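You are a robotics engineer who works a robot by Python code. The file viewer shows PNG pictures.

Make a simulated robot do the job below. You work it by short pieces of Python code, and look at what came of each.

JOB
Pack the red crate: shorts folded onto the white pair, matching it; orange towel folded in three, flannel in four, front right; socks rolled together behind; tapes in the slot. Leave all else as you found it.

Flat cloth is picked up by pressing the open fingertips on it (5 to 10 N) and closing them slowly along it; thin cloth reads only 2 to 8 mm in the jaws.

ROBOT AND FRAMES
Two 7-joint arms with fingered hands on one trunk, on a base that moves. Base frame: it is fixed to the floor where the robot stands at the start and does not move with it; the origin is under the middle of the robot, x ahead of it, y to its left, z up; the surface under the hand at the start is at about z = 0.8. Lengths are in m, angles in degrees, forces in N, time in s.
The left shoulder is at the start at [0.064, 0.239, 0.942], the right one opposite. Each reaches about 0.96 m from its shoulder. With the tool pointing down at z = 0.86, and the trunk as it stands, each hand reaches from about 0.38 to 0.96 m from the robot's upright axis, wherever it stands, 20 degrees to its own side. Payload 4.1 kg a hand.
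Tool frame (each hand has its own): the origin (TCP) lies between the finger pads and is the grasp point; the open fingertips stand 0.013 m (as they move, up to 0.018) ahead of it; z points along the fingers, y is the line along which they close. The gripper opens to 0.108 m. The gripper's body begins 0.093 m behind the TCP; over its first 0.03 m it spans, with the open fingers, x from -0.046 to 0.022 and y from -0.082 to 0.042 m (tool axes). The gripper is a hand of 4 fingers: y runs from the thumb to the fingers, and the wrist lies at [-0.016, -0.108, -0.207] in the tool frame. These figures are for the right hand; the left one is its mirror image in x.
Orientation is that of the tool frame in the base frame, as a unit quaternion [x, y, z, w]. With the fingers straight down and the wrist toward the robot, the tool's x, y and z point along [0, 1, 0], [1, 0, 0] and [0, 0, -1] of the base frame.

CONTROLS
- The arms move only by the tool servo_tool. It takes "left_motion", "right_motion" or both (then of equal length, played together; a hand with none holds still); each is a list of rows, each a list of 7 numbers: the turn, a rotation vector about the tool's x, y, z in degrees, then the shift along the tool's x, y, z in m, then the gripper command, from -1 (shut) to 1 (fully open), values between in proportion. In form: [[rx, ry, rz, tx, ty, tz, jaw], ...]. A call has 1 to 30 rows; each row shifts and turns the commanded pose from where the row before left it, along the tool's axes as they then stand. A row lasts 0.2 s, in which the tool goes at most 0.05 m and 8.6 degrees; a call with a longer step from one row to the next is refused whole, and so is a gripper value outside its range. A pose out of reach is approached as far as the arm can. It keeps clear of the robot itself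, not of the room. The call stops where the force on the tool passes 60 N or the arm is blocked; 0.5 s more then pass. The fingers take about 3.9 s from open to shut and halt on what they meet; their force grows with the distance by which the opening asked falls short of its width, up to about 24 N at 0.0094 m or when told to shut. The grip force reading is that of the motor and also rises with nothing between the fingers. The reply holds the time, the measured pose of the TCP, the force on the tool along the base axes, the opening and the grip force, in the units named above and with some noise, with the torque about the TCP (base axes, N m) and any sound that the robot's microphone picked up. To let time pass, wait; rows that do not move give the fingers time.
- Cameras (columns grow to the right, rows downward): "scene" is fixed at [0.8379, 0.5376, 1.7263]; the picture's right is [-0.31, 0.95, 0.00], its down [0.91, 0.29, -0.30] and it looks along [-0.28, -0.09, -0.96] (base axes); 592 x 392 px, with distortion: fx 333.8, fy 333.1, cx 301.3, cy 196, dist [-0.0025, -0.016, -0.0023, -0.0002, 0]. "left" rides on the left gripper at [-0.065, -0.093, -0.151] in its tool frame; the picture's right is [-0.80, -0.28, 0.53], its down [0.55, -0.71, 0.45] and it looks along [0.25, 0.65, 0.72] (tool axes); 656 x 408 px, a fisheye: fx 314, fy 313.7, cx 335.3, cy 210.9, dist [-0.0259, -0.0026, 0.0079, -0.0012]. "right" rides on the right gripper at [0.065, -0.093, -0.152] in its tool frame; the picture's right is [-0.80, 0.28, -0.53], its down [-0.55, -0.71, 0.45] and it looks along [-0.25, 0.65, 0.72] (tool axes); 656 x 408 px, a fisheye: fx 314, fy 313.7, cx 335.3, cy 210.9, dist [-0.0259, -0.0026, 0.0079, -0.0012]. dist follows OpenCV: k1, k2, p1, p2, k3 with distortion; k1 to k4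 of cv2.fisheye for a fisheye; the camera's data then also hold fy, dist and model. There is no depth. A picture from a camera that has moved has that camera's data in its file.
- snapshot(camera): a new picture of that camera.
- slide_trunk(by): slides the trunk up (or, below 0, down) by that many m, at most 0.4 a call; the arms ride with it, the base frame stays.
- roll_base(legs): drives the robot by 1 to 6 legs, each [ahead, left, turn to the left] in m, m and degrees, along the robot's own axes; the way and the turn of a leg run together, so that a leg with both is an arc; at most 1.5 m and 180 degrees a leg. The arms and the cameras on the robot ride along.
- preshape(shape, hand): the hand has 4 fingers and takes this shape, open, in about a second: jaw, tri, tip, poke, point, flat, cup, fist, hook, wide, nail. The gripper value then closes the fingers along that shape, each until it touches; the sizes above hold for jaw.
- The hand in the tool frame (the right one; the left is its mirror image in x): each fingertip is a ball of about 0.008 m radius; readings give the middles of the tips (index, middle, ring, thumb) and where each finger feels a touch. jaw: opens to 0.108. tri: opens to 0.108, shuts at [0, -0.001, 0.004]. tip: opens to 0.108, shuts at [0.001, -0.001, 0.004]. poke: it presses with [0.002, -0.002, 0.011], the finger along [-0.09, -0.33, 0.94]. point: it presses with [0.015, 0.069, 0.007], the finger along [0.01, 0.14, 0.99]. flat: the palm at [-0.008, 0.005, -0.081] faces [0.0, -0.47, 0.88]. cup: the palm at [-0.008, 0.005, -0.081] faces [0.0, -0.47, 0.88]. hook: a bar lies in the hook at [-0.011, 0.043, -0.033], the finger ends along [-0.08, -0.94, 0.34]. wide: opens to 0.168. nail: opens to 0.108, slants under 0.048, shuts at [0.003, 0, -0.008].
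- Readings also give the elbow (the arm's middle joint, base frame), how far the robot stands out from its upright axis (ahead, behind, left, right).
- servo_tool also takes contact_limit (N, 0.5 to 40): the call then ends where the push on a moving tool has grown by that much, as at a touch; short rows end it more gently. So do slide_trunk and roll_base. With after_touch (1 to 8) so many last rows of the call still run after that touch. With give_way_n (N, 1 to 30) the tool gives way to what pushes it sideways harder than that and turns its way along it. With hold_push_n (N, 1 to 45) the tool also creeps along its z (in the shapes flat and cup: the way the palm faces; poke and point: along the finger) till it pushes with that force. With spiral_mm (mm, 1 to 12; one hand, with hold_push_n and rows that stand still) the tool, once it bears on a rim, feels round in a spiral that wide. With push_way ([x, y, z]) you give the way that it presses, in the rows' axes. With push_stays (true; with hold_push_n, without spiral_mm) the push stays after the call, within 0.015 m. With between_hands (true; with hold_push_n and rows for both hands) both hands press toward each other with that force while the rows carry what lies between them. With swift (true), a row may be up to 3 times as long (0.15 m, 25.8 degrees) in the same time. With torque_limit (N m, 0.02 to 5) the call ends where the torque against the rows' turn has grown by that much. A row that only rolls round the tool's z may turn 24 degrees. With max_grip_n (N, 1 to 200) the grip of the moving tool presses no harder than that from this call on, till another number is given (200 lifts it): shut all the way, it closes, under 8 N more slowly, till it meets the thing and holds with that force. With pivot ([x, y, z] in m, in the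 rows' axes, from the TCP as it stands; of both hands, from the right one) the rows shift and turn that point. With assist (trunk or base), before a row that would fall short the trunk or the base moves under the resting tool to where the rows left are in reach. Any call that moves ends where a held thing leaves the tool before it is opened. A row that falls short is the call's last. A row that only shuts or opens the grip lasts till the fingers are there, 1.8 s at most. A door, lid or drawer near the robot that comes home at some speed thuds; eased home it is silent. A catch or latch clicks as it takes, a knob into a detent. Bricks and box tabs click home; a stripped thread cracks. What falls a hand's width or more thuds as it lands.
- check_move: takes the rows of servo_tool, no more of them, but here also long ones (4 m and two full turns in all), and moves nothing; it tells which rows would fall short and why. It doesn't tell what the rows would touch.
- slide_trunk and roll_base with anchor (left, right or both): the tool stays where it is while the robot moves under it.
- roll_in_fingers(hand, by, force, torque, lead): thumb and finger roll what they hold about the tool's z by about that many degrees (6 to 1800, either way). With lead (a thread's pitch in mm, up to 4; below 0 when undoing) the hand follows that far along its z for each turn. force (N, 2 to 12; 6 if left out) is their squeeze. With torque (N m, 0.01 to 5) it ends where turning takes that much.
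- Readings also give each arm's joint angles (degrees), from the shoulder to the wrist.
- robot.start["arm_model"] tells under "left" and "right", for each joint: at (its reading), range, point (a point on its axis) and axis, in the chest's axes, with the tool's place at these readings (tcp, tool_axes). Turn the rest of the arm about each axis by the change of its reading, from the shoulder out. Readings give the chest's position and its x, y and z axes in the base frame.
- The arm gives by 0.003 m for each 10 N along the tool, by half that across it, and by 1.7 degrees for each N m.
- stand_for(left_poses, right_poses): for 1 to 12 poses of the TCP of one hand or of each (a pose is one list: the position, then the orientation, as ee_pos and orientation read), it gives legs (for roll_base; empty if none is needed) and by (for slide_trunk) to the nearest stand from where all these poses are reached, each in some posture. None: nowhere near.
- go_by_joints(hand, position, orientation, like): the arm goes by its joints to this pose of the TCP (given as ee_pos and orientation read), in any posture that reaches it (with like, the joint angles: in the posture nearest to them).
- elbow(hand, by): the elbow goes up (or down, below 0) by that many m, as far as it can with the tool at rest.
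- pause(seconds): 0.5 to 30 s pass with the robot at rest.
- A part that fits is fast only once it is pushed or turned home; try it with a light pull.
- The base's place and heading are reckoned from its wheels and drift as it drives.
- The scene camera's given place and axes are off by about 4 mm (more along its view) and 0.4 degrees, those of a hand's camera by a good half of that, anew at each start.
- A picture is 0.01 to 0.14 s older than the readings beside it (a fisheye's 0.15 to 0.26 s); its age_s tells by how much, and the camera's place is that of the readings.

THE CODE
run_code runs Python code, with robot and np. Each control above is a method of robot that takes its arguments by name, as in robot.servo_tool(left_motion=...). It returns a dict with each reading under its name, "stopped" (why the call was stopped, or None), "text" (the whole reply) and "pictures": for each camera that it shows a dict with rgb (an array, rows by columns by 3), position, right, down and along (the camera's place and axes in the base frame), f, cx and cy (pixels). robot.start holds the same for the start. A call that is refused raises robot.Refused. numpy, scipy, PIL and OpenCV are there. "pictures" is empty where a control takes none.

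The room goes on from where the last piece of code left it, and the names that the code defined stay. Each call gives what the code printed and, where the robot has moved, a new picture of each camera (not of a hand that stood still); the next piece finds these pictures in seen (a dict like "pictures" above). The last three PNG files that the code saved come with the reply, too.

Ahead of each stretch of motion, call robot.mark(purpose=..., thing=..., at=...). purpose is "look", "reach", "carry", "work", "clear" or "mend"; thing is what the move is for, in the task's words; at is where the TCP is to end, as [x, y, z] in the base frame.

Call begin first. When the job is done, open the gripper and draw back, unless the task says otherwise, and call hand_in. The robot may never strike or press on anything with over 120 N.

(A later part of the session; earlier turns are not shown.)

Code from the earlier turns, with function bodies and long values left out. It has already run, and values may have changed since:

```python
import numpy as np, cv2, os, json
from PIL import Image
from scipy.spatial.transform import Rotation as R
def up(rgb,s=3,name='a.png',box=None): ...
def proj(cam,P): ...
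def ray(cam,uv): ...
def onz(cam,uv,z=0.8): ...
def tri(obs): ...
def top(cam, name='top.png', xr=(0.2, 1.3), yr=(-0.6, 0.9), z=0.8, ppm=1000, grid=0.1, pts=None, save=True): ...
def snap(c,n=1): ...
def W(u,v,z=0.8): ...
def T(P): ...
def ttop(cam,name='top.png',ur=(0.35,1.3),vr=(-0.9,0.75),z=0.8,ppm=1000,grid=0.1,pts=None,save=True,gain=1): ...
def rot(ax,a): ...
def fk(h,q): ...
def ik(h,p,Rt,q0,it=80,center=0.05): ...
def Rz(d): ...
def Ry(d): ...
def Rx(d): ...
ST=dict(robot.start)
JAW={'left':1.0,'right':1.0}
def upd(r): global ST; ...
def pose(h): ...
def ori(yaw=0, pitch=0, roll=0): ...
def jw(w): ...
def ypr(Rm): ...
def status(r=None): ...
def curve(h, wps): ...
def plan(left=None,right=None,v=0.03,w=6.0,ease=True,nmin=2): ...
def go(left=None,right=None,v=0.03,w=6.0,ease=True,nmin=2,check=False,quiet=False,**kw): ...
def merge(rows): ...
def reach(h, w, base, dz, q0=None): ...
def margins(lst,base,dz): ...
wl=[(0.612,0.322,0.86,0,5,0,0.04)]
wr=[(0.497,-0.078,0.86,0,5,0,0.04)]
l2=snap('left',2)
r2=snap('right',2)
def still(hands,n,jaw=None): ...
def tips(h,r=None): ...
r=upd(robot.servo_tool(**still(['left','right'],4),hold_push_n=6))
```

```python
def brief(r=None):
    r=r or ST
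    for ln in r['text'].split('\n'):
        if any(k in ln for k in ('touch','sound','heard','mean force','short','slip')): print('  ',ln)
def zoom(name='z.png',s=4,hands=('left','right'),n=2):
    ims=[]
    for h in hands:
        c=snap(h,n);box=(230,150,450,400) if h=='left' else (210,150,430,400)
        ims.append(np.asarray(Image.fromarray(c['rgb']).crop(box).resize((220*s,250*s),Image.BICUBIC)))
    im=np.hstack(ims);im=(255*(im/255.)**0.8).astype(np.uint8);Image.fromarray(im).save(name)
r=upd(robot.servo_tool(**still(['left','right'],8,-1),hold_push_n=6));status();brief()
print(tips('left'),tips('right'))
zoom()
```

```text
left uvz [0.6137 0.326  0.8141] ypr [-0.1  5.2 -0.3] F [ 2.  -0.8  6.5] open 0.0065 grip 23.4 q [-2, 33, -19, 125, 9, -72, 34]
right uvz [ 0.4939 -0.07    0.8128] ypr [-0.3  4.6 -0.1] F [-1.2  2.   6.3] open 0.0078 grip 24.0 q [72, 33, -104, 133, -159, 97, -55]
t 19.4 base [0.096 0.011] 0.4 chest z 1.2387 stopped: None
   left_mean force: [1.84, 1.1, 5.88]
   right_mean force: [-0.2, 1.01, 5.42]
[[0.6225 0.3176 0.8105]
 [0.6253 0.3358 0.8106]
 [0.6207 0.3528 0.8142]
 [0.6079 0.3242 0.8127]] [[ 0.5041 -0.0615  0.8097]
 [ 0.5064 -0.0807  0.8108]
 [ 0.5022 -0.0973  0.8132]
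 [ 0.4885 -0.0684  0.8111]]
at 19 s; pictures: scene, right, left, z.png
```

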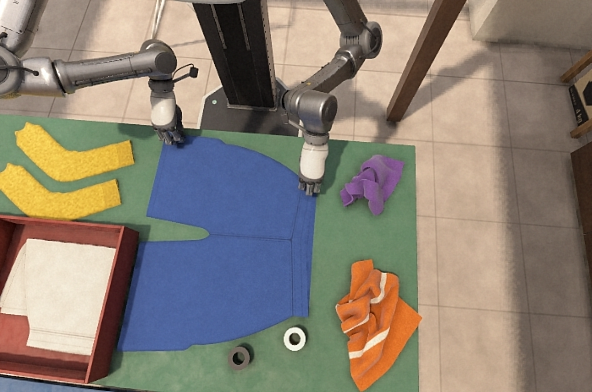

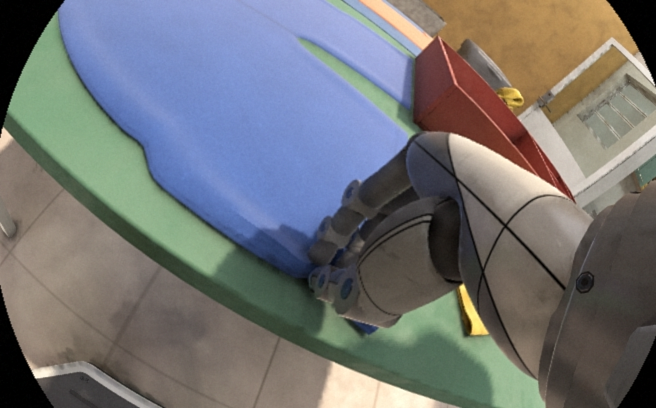

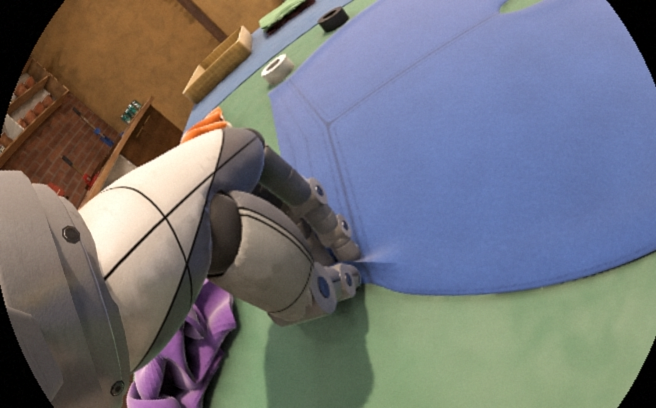

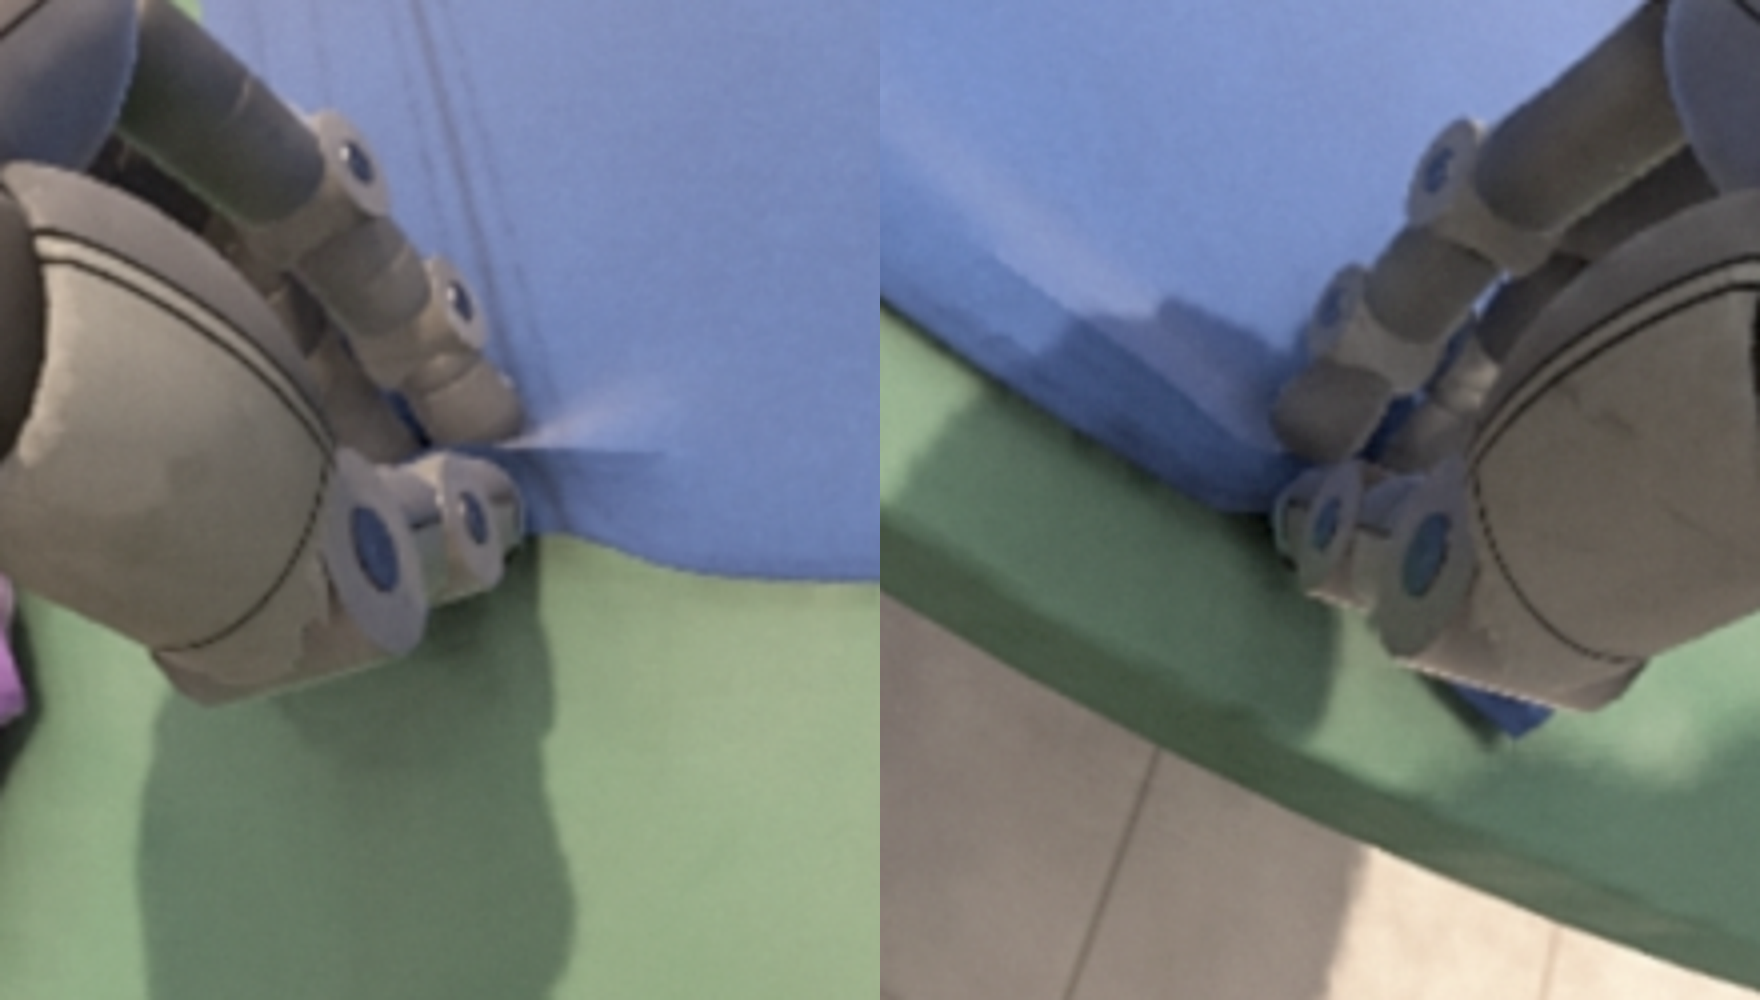

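```python
robot.mark(purpose='work',thing='shorts: fold leg onto leg',at=W(1.08,-0.068,0.83).tolist())
r=go([(0.622,0.326,0.85,0,5,0),(0.655,0.326,0.905,0,5,0),(0.695,0.326,0.94,0,3,0)],
     [(0.508,-0.070,0.88,0,5,0),(0.585,-0.069,0.99,0,5,0),(0.695,-0.068,1.065,0,3,0)],v=0.025)
brief()
sc=snap('scene',3);ttop(sc,'t1.png',ur=(0.42,1.2),vr=(-0.5,0.5),ppm=1200,grid=0.05,gain=1.2)
zoom()
```

```text
left uvz [0.6958 0.3256 0.9376] ypr [0.3 3.2 0. ] F [1.1 0.5 0.4] open 0.0 grip 24.1 q [18, 37, -15, 125, 23, -91, 35]
right uvz [ 0.6946 -0.067   1.0639] ypr [ 0.3  3.1 -0.2] F [-0.1  0.   0.3] open 0.0034 grip 24.2 q [98, 54, -86, 113, -118, 73, -93]
t 23.1 base [0.096 0.011] 0.4 chest z 1.2386 stopped: None
at 24 s; pictures: scene, right, left, t1.png, z.png
```

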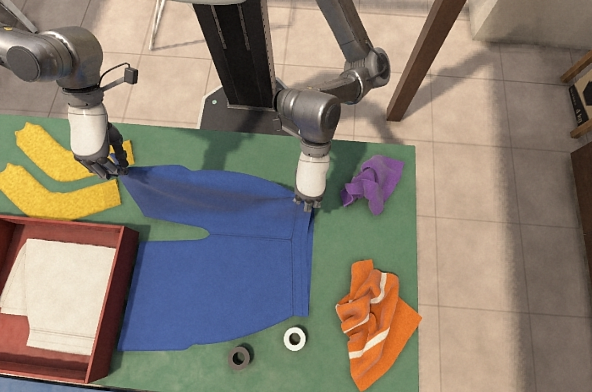

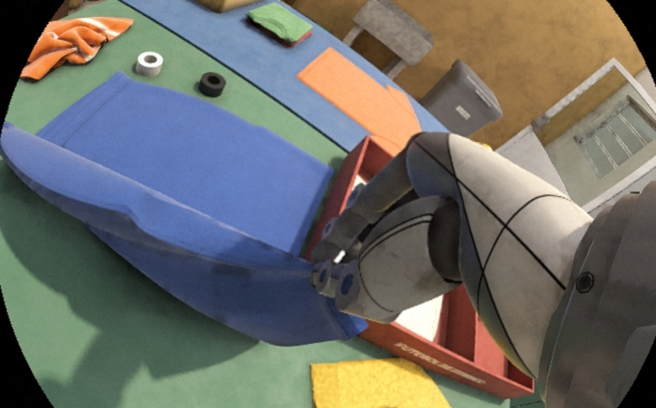

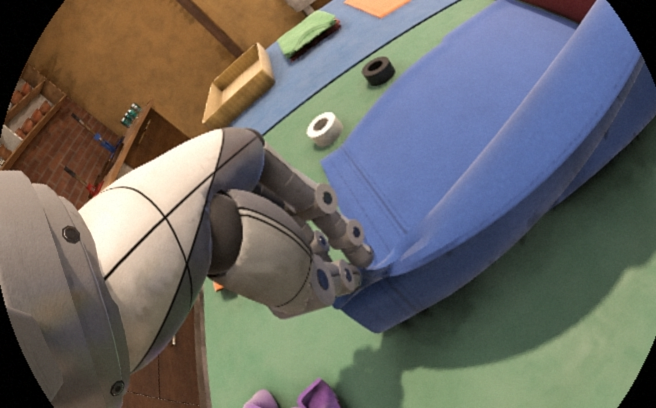

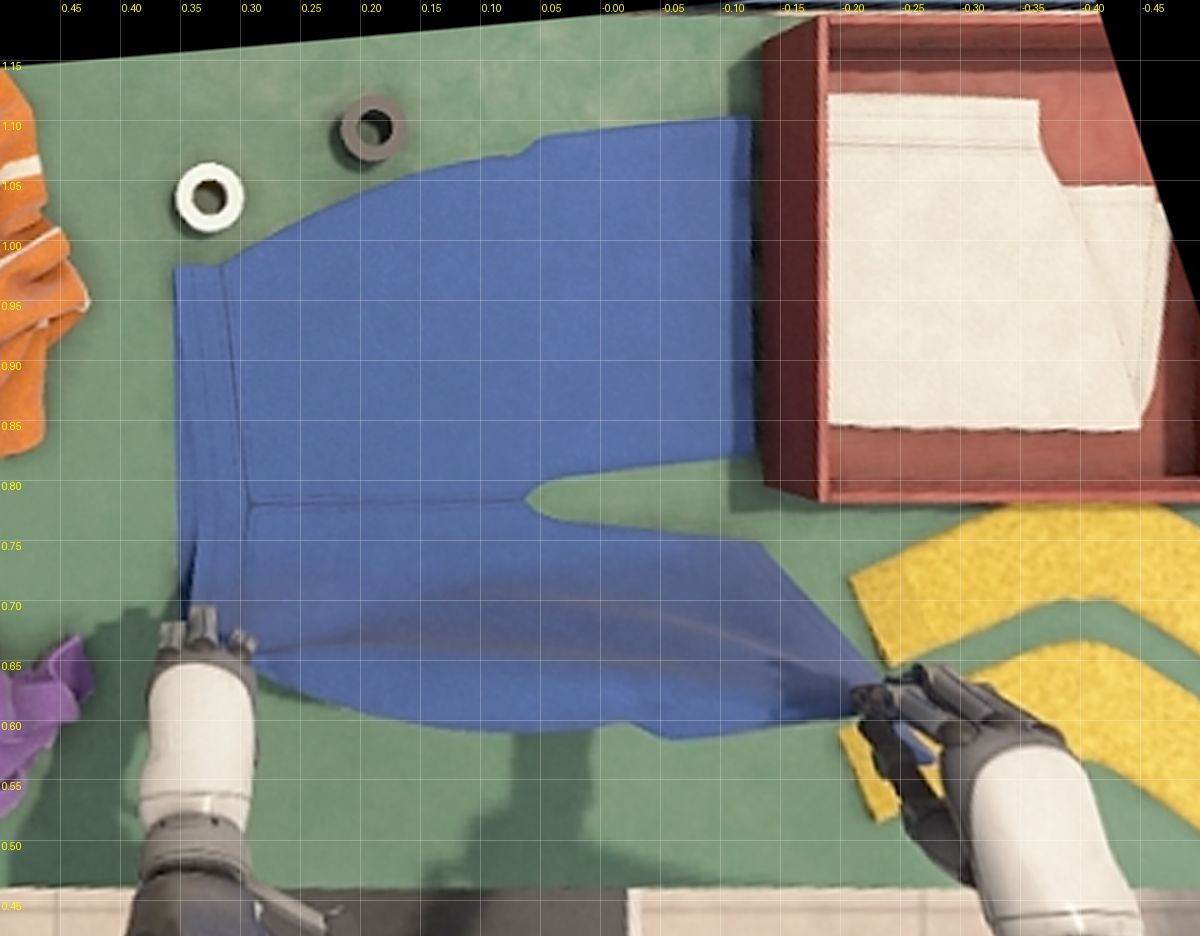

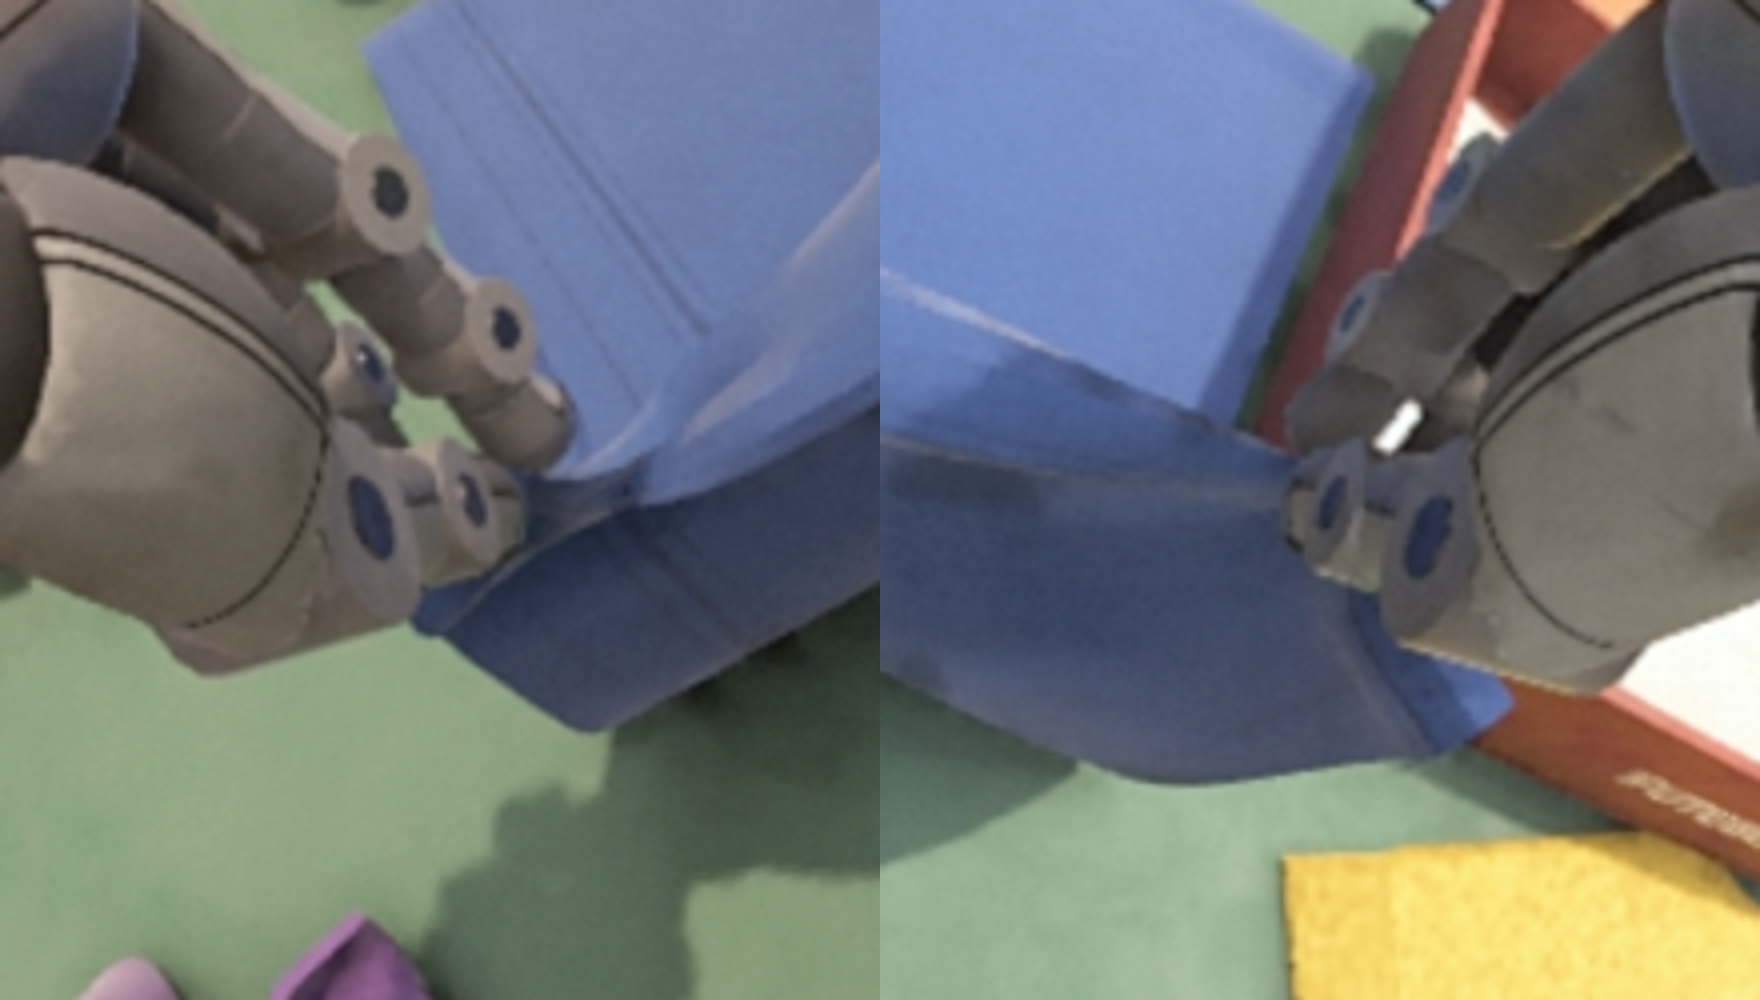

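```python
r=upd(robot.roll_base(legs=[[0.19,0.0,0.0]]));status()
wl=[(0.925,0.326,0.895,0,-4,0),(0.955,0.326,0.855,0,-10,0)];wr=[(0.985,-0.066,0.965,0,-4,0),(1.05,-0.066,0.875,0,-10,0)]
c=go(wl,wr,check=True);print(c['text'][:200])
if c['text'].startswith('every'):
    r=go(wl,wr,v=0.025);brief()
sc=snap('scene',3);ttop(sc,'t1.png',ur=(0.6,1.2),vr=(-0.3,0.5),ppm=1500,grid=0.05,gain=1.2,z=0.81)
zoom()
```

```text
left uvz [0.8853 0.3272 0.9372] ypr [ 0.5  2.8 -0. ] F [ 1.8 -0.3  0.6] open 0.0 grip 23.8 q [18, 37, -15, 125, 24, -92, 35]
right uvz [ 0.8862 -0.0656  1.0639] ypr [ 0.5  3.2 -0.2] F [-1.2 -0.6  1.8] open 0.0034 grip 24.4 q [98, 54, -86, 113, -118, 73, -93]
t 26.3 base [0.291 0.013] 0.3 chest z 1.2386 stopped: None
every row is in reach
left fingertips at the last pose, as now bent (base frame): [[0.864, 0.519, 0.85], [0.861, 0.543, 0.85], [0.851, 0.558, 0.855], [0.853, 0.529, 0.854]]
right fingertips at the las
left uvz [0.9549 0.3263 0.8546] ypr [  0.2 -10.    0.3] F [1.9 0.3 0.5] open 0.0 grip 23.6 q [28, 33, -21, 99, 29, -87, 30]
right uvz [ 1.05   -0.0656  0.8745] ypr [  0.2 -10.    0. ] F [-0.5 -0.5  2.2] open 0.0034 grip 24.3 q [80, 33, -88, 58, -107, 54, -130]
t 30.3 base [0.291 0.013] 0.3 chest z 1.2386 stopped: None
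at 30 s; pictures: scene, right, left, t1.png, z.png
```

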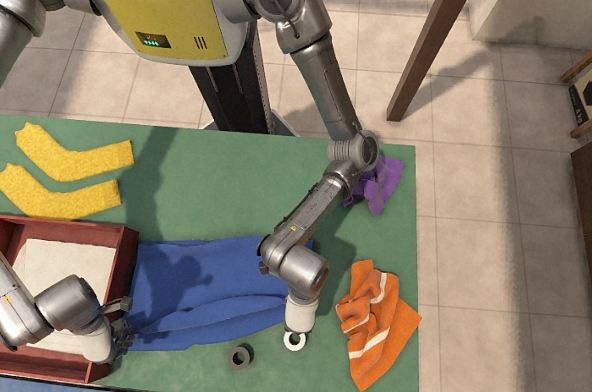

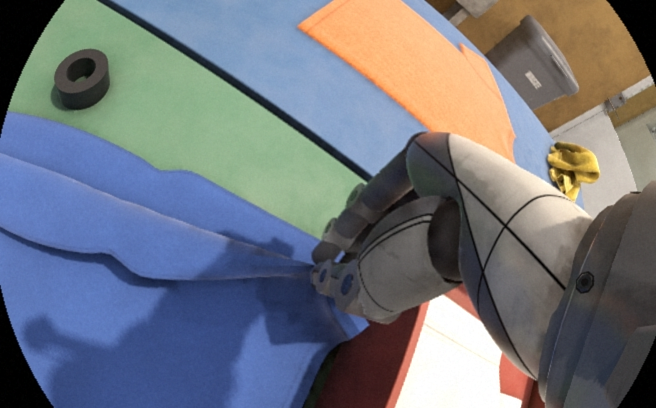

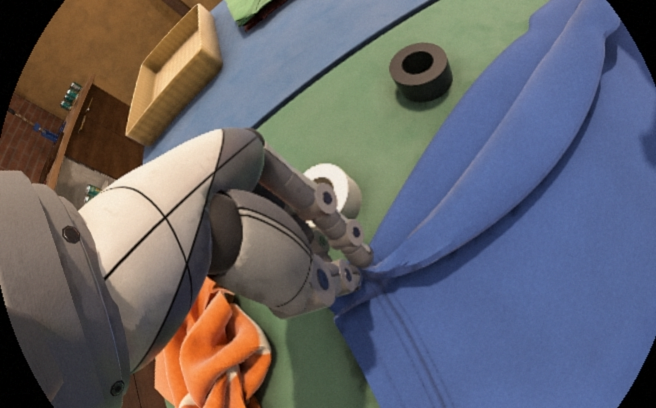

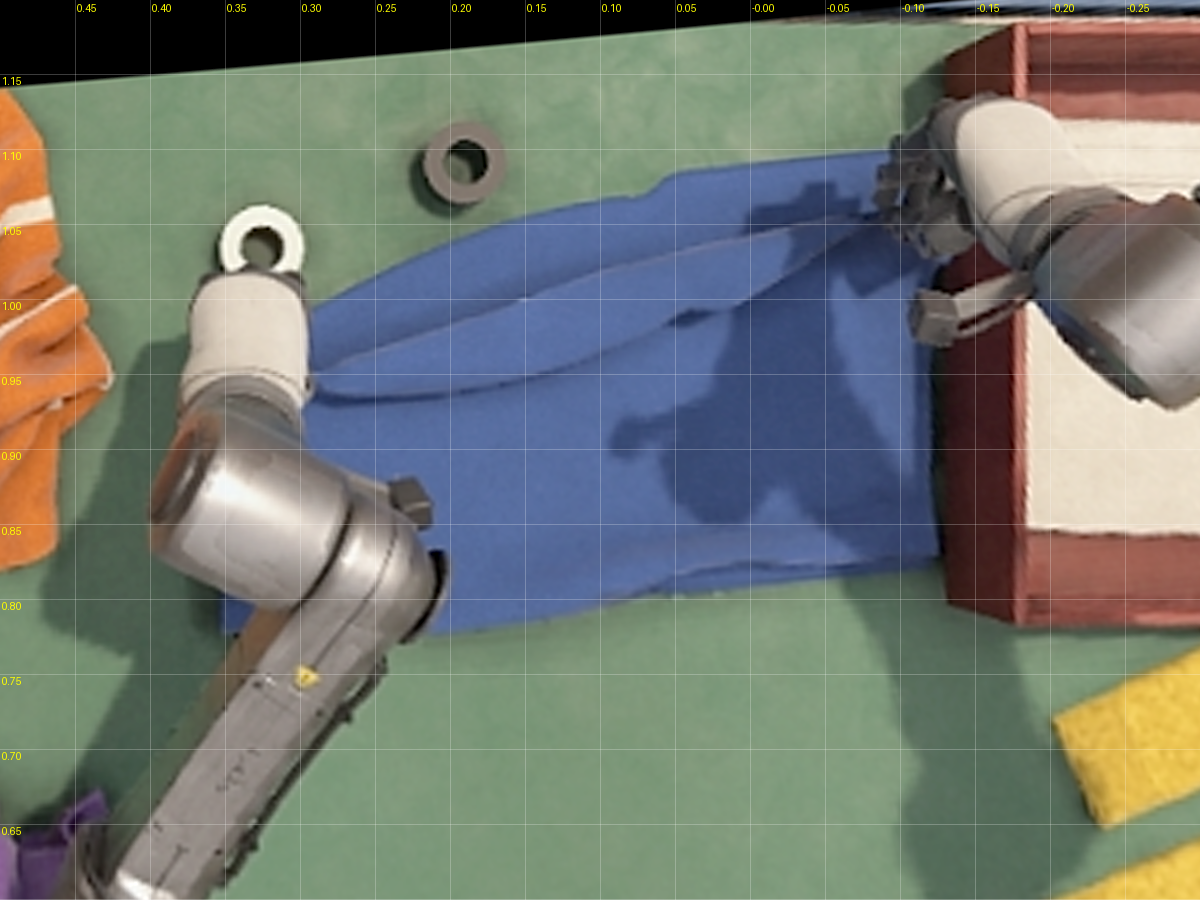

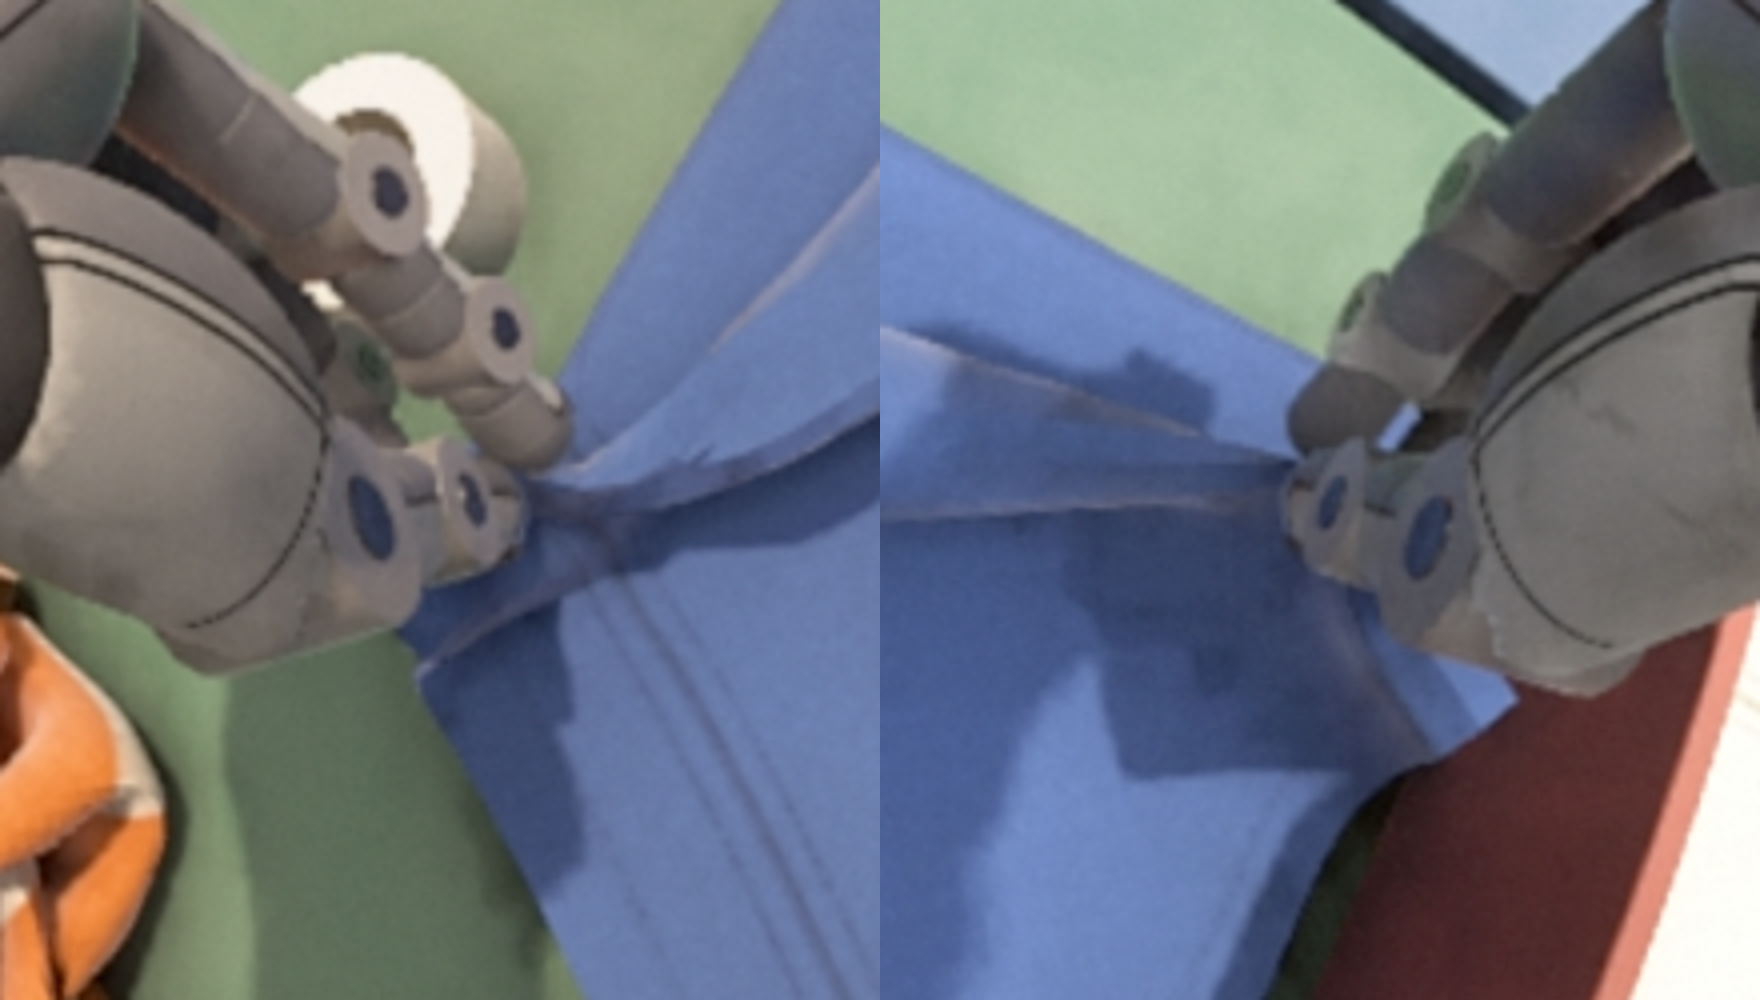

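```python
r=go([(0.962,0.327,0.843,0,-14,0)],[(1.070,-0.066,0.838,0,-14,0)],v=0.015)
robot.mark(purpose='clear',thing='shorts',at=W(1.10,-0.066,0.86).tolist())
r=upd(robot.servo_tool(**still(['left','right'],3,jw(0.035))));status()
sc=snap('scene',3);ttop(sc,'t1.png',ur=(0.6,1.2),vr=(-0.3,0.5),ppm=1500,grid=0.05,gain=1.2,z=0.81)
```

```text
left uvz [0.962  0.3265 0.8432] ypr [ -0.2 -13.9  -0.3] F [ 0.8 -1.8  0.7] open 0.0 grip 24.2 q [31, 32, -21, 94, 32, -88, 28]
right uvz [ 1.0697 -0.0665  0.8385] ypr [ -0.2 -14.1   0. ] F [ 0.3 -0.9  2. ] open 0.0034 grip 23.8 q [76, 26, -85, 42, -101, 54, -143]
t 31.8 base [0.291 0.013] 0.3 chest z 1.2386 stopped: None
left uvz [0.9621 0.3272 0.8431] ypr [ -0.2 -13.8  -0.3] F [ 1.5 -1.7  1.2] open 0.032 grip 0.1 q [31, 32, -21, 94, 32, -88, 28]
right uvz [ 1.0697 -0.0664  0.8384] ypr [ -0.2 -14.    0. ] F [ 0.3 -1.   1.8] open 0.0316 grip 0.1 q [76, 26, -85, 42, -101, 54, -142]
t 34.0 base [0.291 0.013] 0.3 chest z 1.2386 stopped: None
at 34 s; pictures: scene, right, left, t1.png
```

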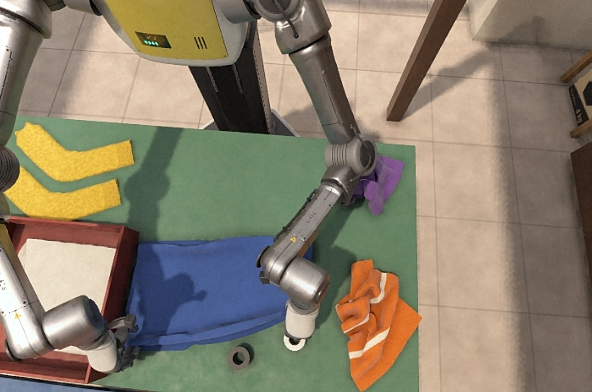

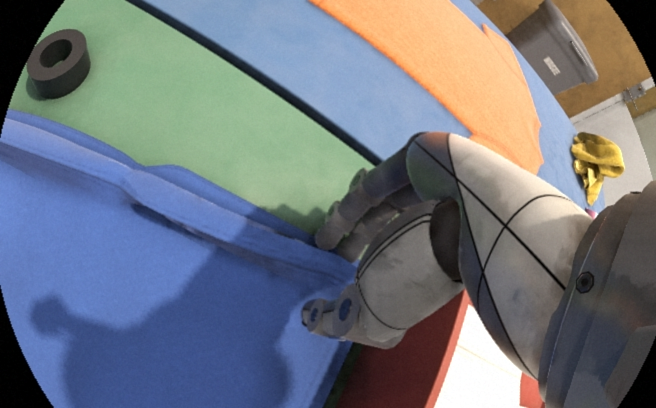

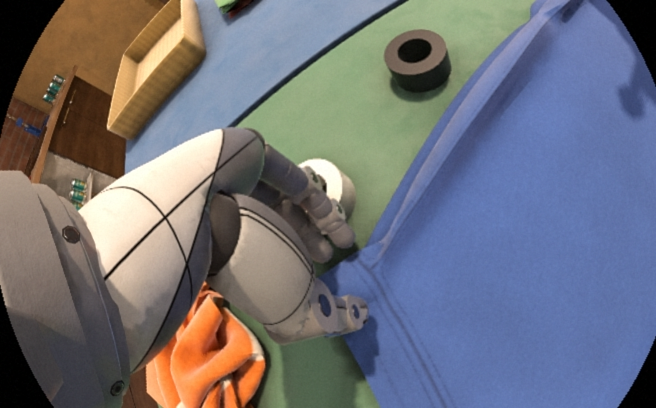

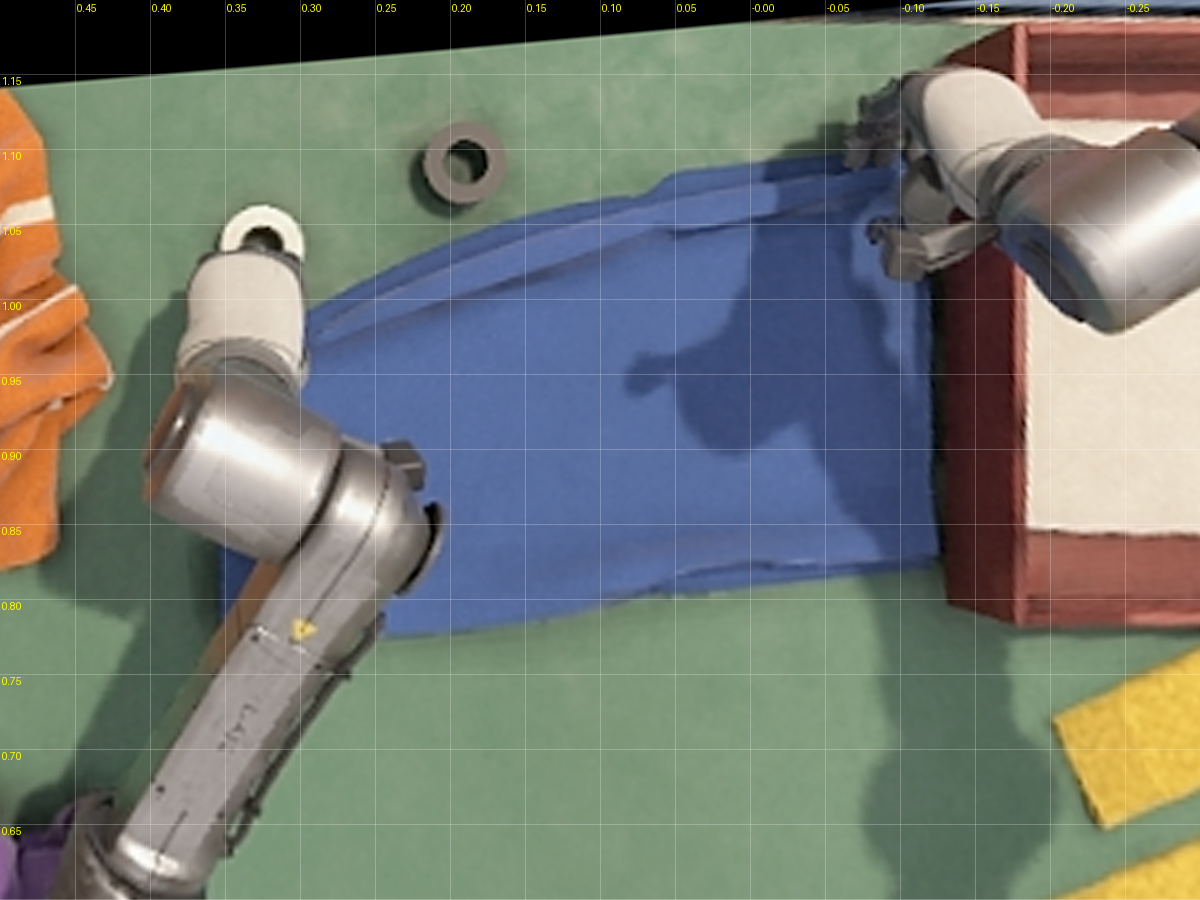

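```python
C=[('left',(0.835,0.077,0.815,90,2,0)),('right',(1.035,0.077,0.815,90,2,0)),('left',(0.835,0.077,0.95,90,0,0)),('left',(0.835,0.077,1.2,90,0,0)),('right',(1.035,0.077,1.2,90,0,0))]
for b in [(0.28,-0.25,40),(0.30,-0.25,45),(0.26,-0.22,40),(0.28,-0.3,42),(0.24,-0.2,40),(0.3,-0.3,40)]:
    print(b,margins(C,b,0.298))
wl=[(0.958,0.32,0.90,0,-8,0,0.04),(0.90,0.16,1.06,10,0,0,0.06),(0.88,-0.04,1.10,20,0,0,0.075)]
wr=[(1.062,-0.066,0.91,0,-8,0,0.04),(1.04,-0.16,1.06,10,0,0,0.06),(1.02,-0.27,1.10,20,0,0,0.075)]
c=go(wl,wr,check=True);print(c['text'][:300])
if c['text'].startswith('every'):
    r=go(wl,wr,v=0.035)
sc2=snap('scene',4);ttop(sc2,'t1.png',ur=(0.6,1.2),vr=(-0.3,0.5),ppm=1500,grid=0.05,gain=1.2,z=0.81)
l3=snap('left',4);r3=snap('right',4)
ttop(l3,'a.png',ur=(0.7,1.25),vr=(-0.95,-0.05),ppm=1500,grid=0.05,z=0.81)
ttop(r3,'b.png',ur=(0.7,1.25),vr=(-0.6,0.3),ppm=1500,grid=0.05,z=0.81)
```

```text
(0.28, -0.25, 40) [9, 32, 24, 23, 36]
(0.3, -0.25, 45) [9, 49, -37, 23, 30]
(0.26, -0.22, 40) [13, 31, -27, 21, 39]
(0.28, -0.3, 42) [13, 20, 3, 23, 33]
(0.24, -0.2, 40) [8, 26, -12, 19, 38]
(0.3, -0.3, 40) [10, 25, 24, 24, 34]
every row is in reach
left fingertips at the last pose, as now bent (base frame): [[0.894, 0.165, 1.096], [0.883, 0.181, 1.096], [0.875, 0.196, 1.1], [0.845, 0.146, 1.097]]
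right fingertips at the last pose, as now bent (base frame): [[1.071, -0.013, 1.096], [1.081, -0.029, 1.095], [1.091, -0.042, 1
left uvz [ 0.8818 -0.0411  1.1002] ypr [19.9 -0.4  0.2] F [ 1.4 -0.2  0.6] open 0.0751 grip 0.0 q [89, 27, -72, 114, 60, -110, 118]
right uvz [ 1.0198 -0.2703  1.0993] ypr [20.  -0.1 -0.1] F [-0.1 -1.   1.7] open 0.0765 grip 0.0 q [83, 70, -78, 80, -85, 52, -171]
t 38.6 base [0.291 0.013] 0.3 chest z 1.2385 stopped: None
at 39 s; pictures: scene, right, left, t1.png, a.png, b.png
```

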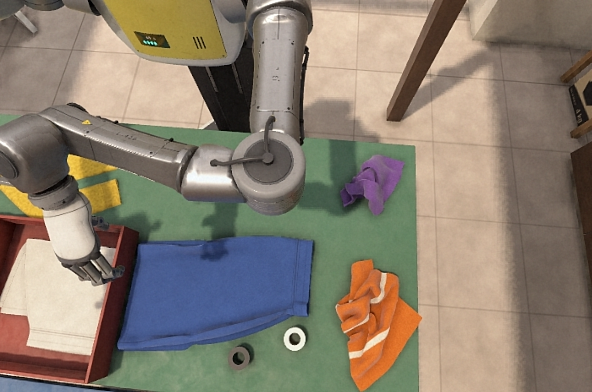

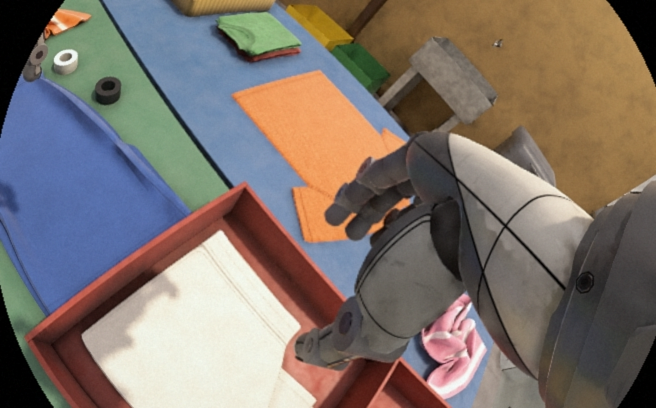

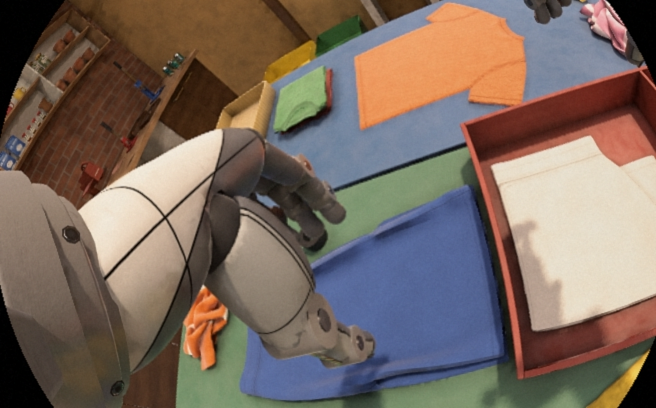

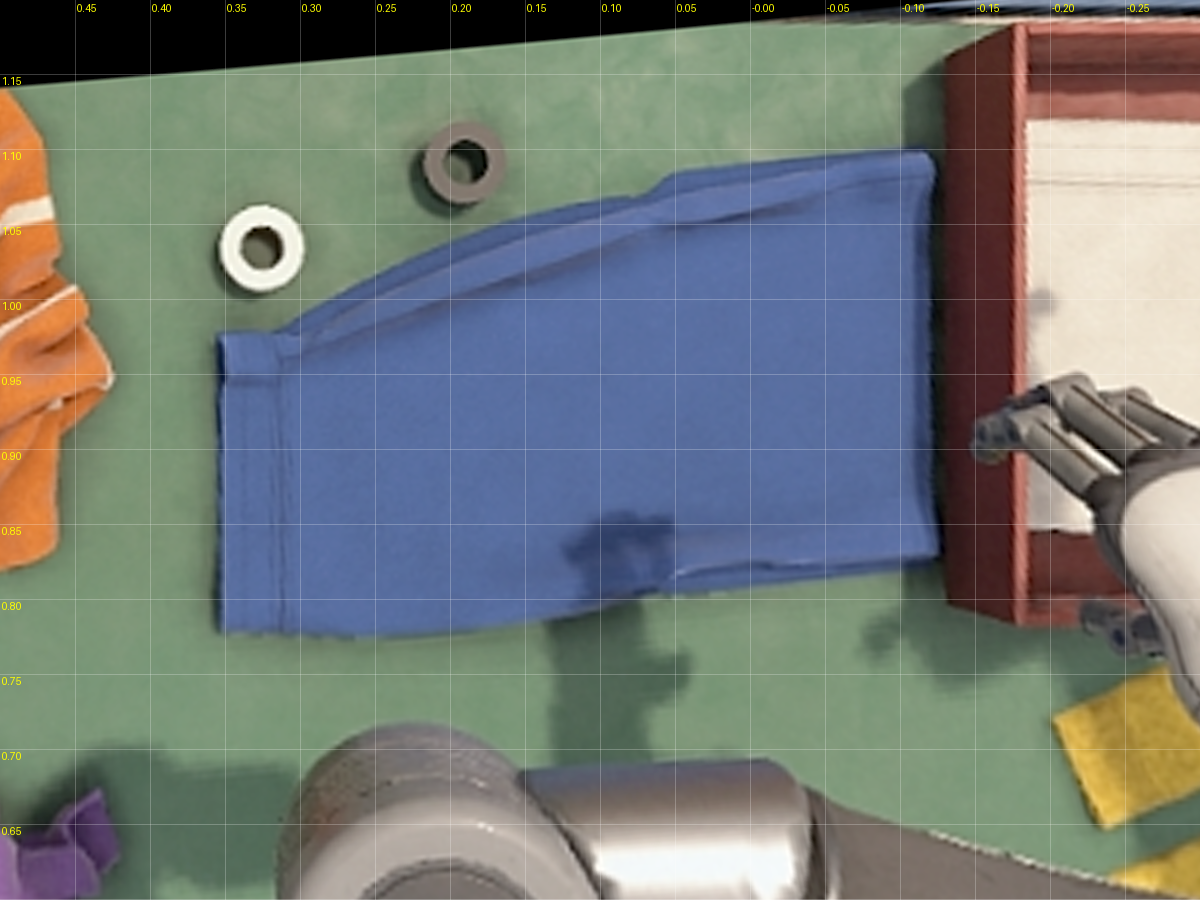

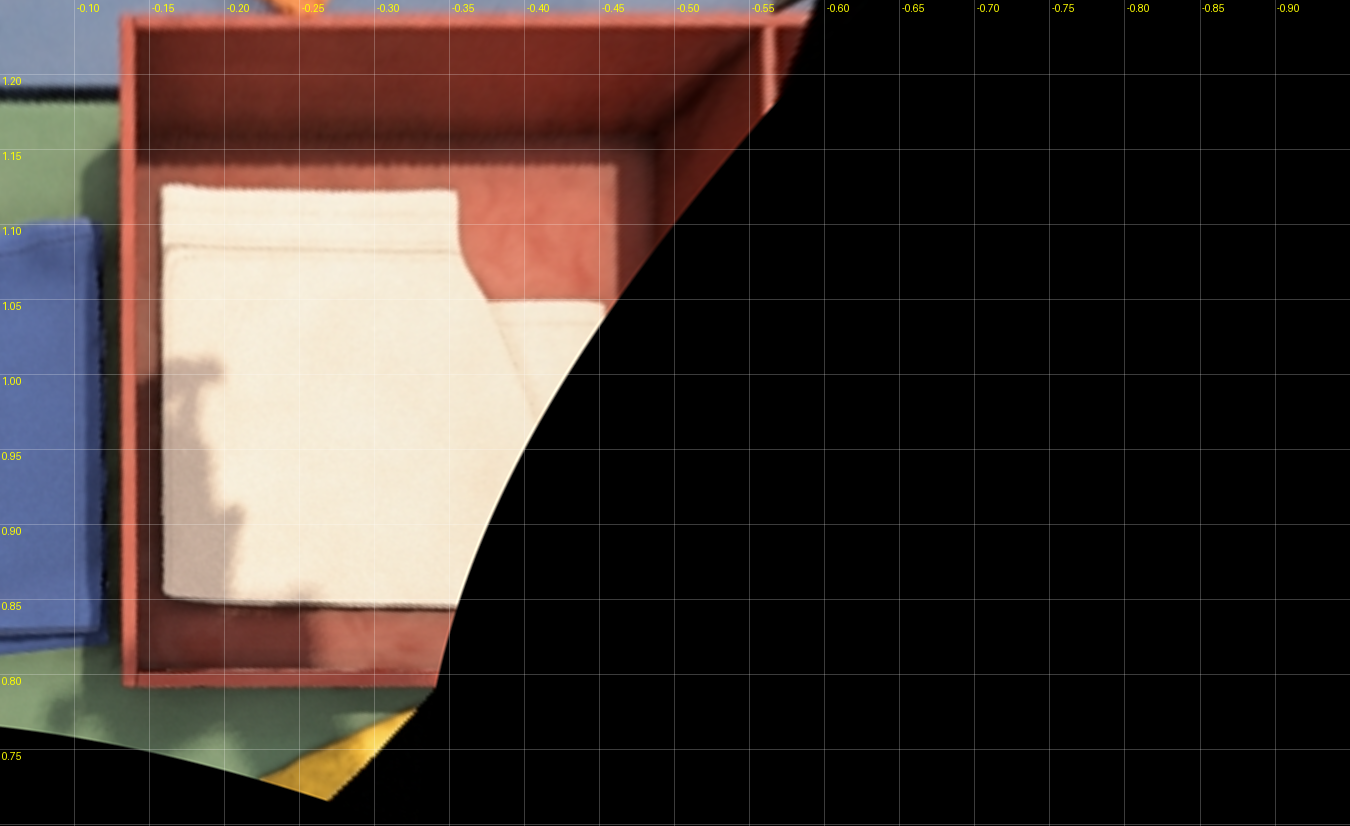

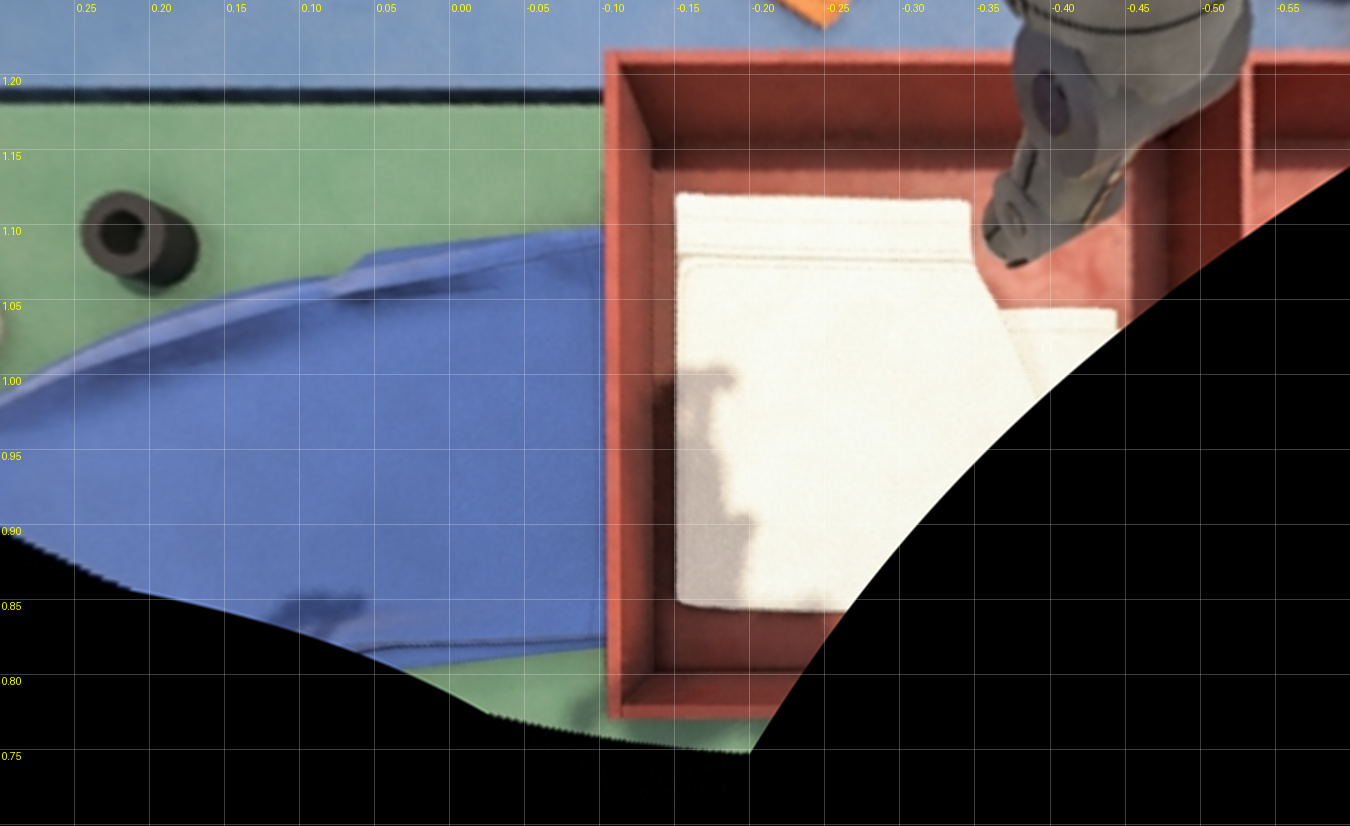

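```python
def basepose():
    b=ST['robot x, y, heading'];q=T([b[0],b[1],0]);return np.array([q[0],q[1],b[2]-13])
def leg(a,b):
    th=np.radians(b[2]-a[2]);d=Rz(-a[2])[:2,:2]@(np.array(b[:2])-np.array(a[:2]))
    if abs(th)>1e-3:
        A=np.array([[np.sin(th),-(1-np.cos(th))],[1-np.cos(th),np.sin(th)]])/th;d=np.linalg.solve(A,d)
    return [float(d[0]),float(d[1]),float(np.degrees(th))]
def drive(*targets,**kw):
    a=basepose();legs=[]
    for b in targets: legs.append(leg(a,b));a=np.array(b,float)
    r=upd(robot.roll_base(legs=legs,**kw));status();return r
robot.mark(purpose='reach',thing='shorts',at=W(1.03,0.083,0.815).tolist())
drive((0.28,-0.26,40))
wl=[(0.835,0.083,0.875,90,2,0,0.075)];wr=[(1.035,0.083,0.875,90,2,0,0.075)]
c=go(wl,wr,check=True);print(c['text'][:600])
if c['text'].startswith('every'):
    r=go(wl,wr,v=0.03)
l4=snap('left',3);r4=snap('right',3)
ttop(l4,'a.png',ur=(0.72,1.15),vr=(-0.1,0.42),ppm=1800,grid=0.05,z=0.808)
ttop(r4,'b.png',ur=(0.72,1.15),vr=(-0.1,0.42),ppm=1800,grid=0.05,z=0.808)
```

```text
left uvz [0.7642 0.0816 1.1005] ypr [60.2 -0.5  0. ] F [1.4 1.5 0. ] open 0.0751 grip 0.0 q [89, 27, -72, 114, 60, -110, 118]
right uvz [ 1.018  -0.0043  1.0999] ypr [60.3 -0.2 -0.1] F [-0.4  0.5  0.7] open 0.0765 grip 0.0 q [84, 70, -78, 80, -85, 52, -171]
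t 40.9 base [ 0.28  -0.259] 40.7 chest z 1.2385 stopped: None
right hand would fall short: row 2, 3, 4, 5, 6, 7, 8, 9, 10, 11 (row 2: joint 7 at its end (1 is at the shoulder); short by 0.016 m and 2.0 degrees; another posture of the arm reaches the last pose; with assist the robot looks for a place from which the rows are in reach)
left fingertips at the last pose, as now bent (base frame): [[0.794, 0.314, 0.873], [0.776, 0.309, 0.873], [0.758, 0.305, 0.877], [0.801, 0.223, 0.87]]
right fingertips at the last pose, as now bent (base frame): [[0.972, 0.355, 0.873], [0.989, 0.359, 0.873], [1.008, 0.363, 0.877], [1.006, 0.27, 0.87]]
at 41 s; pictures: scene, right, left, a.png, b.png
```

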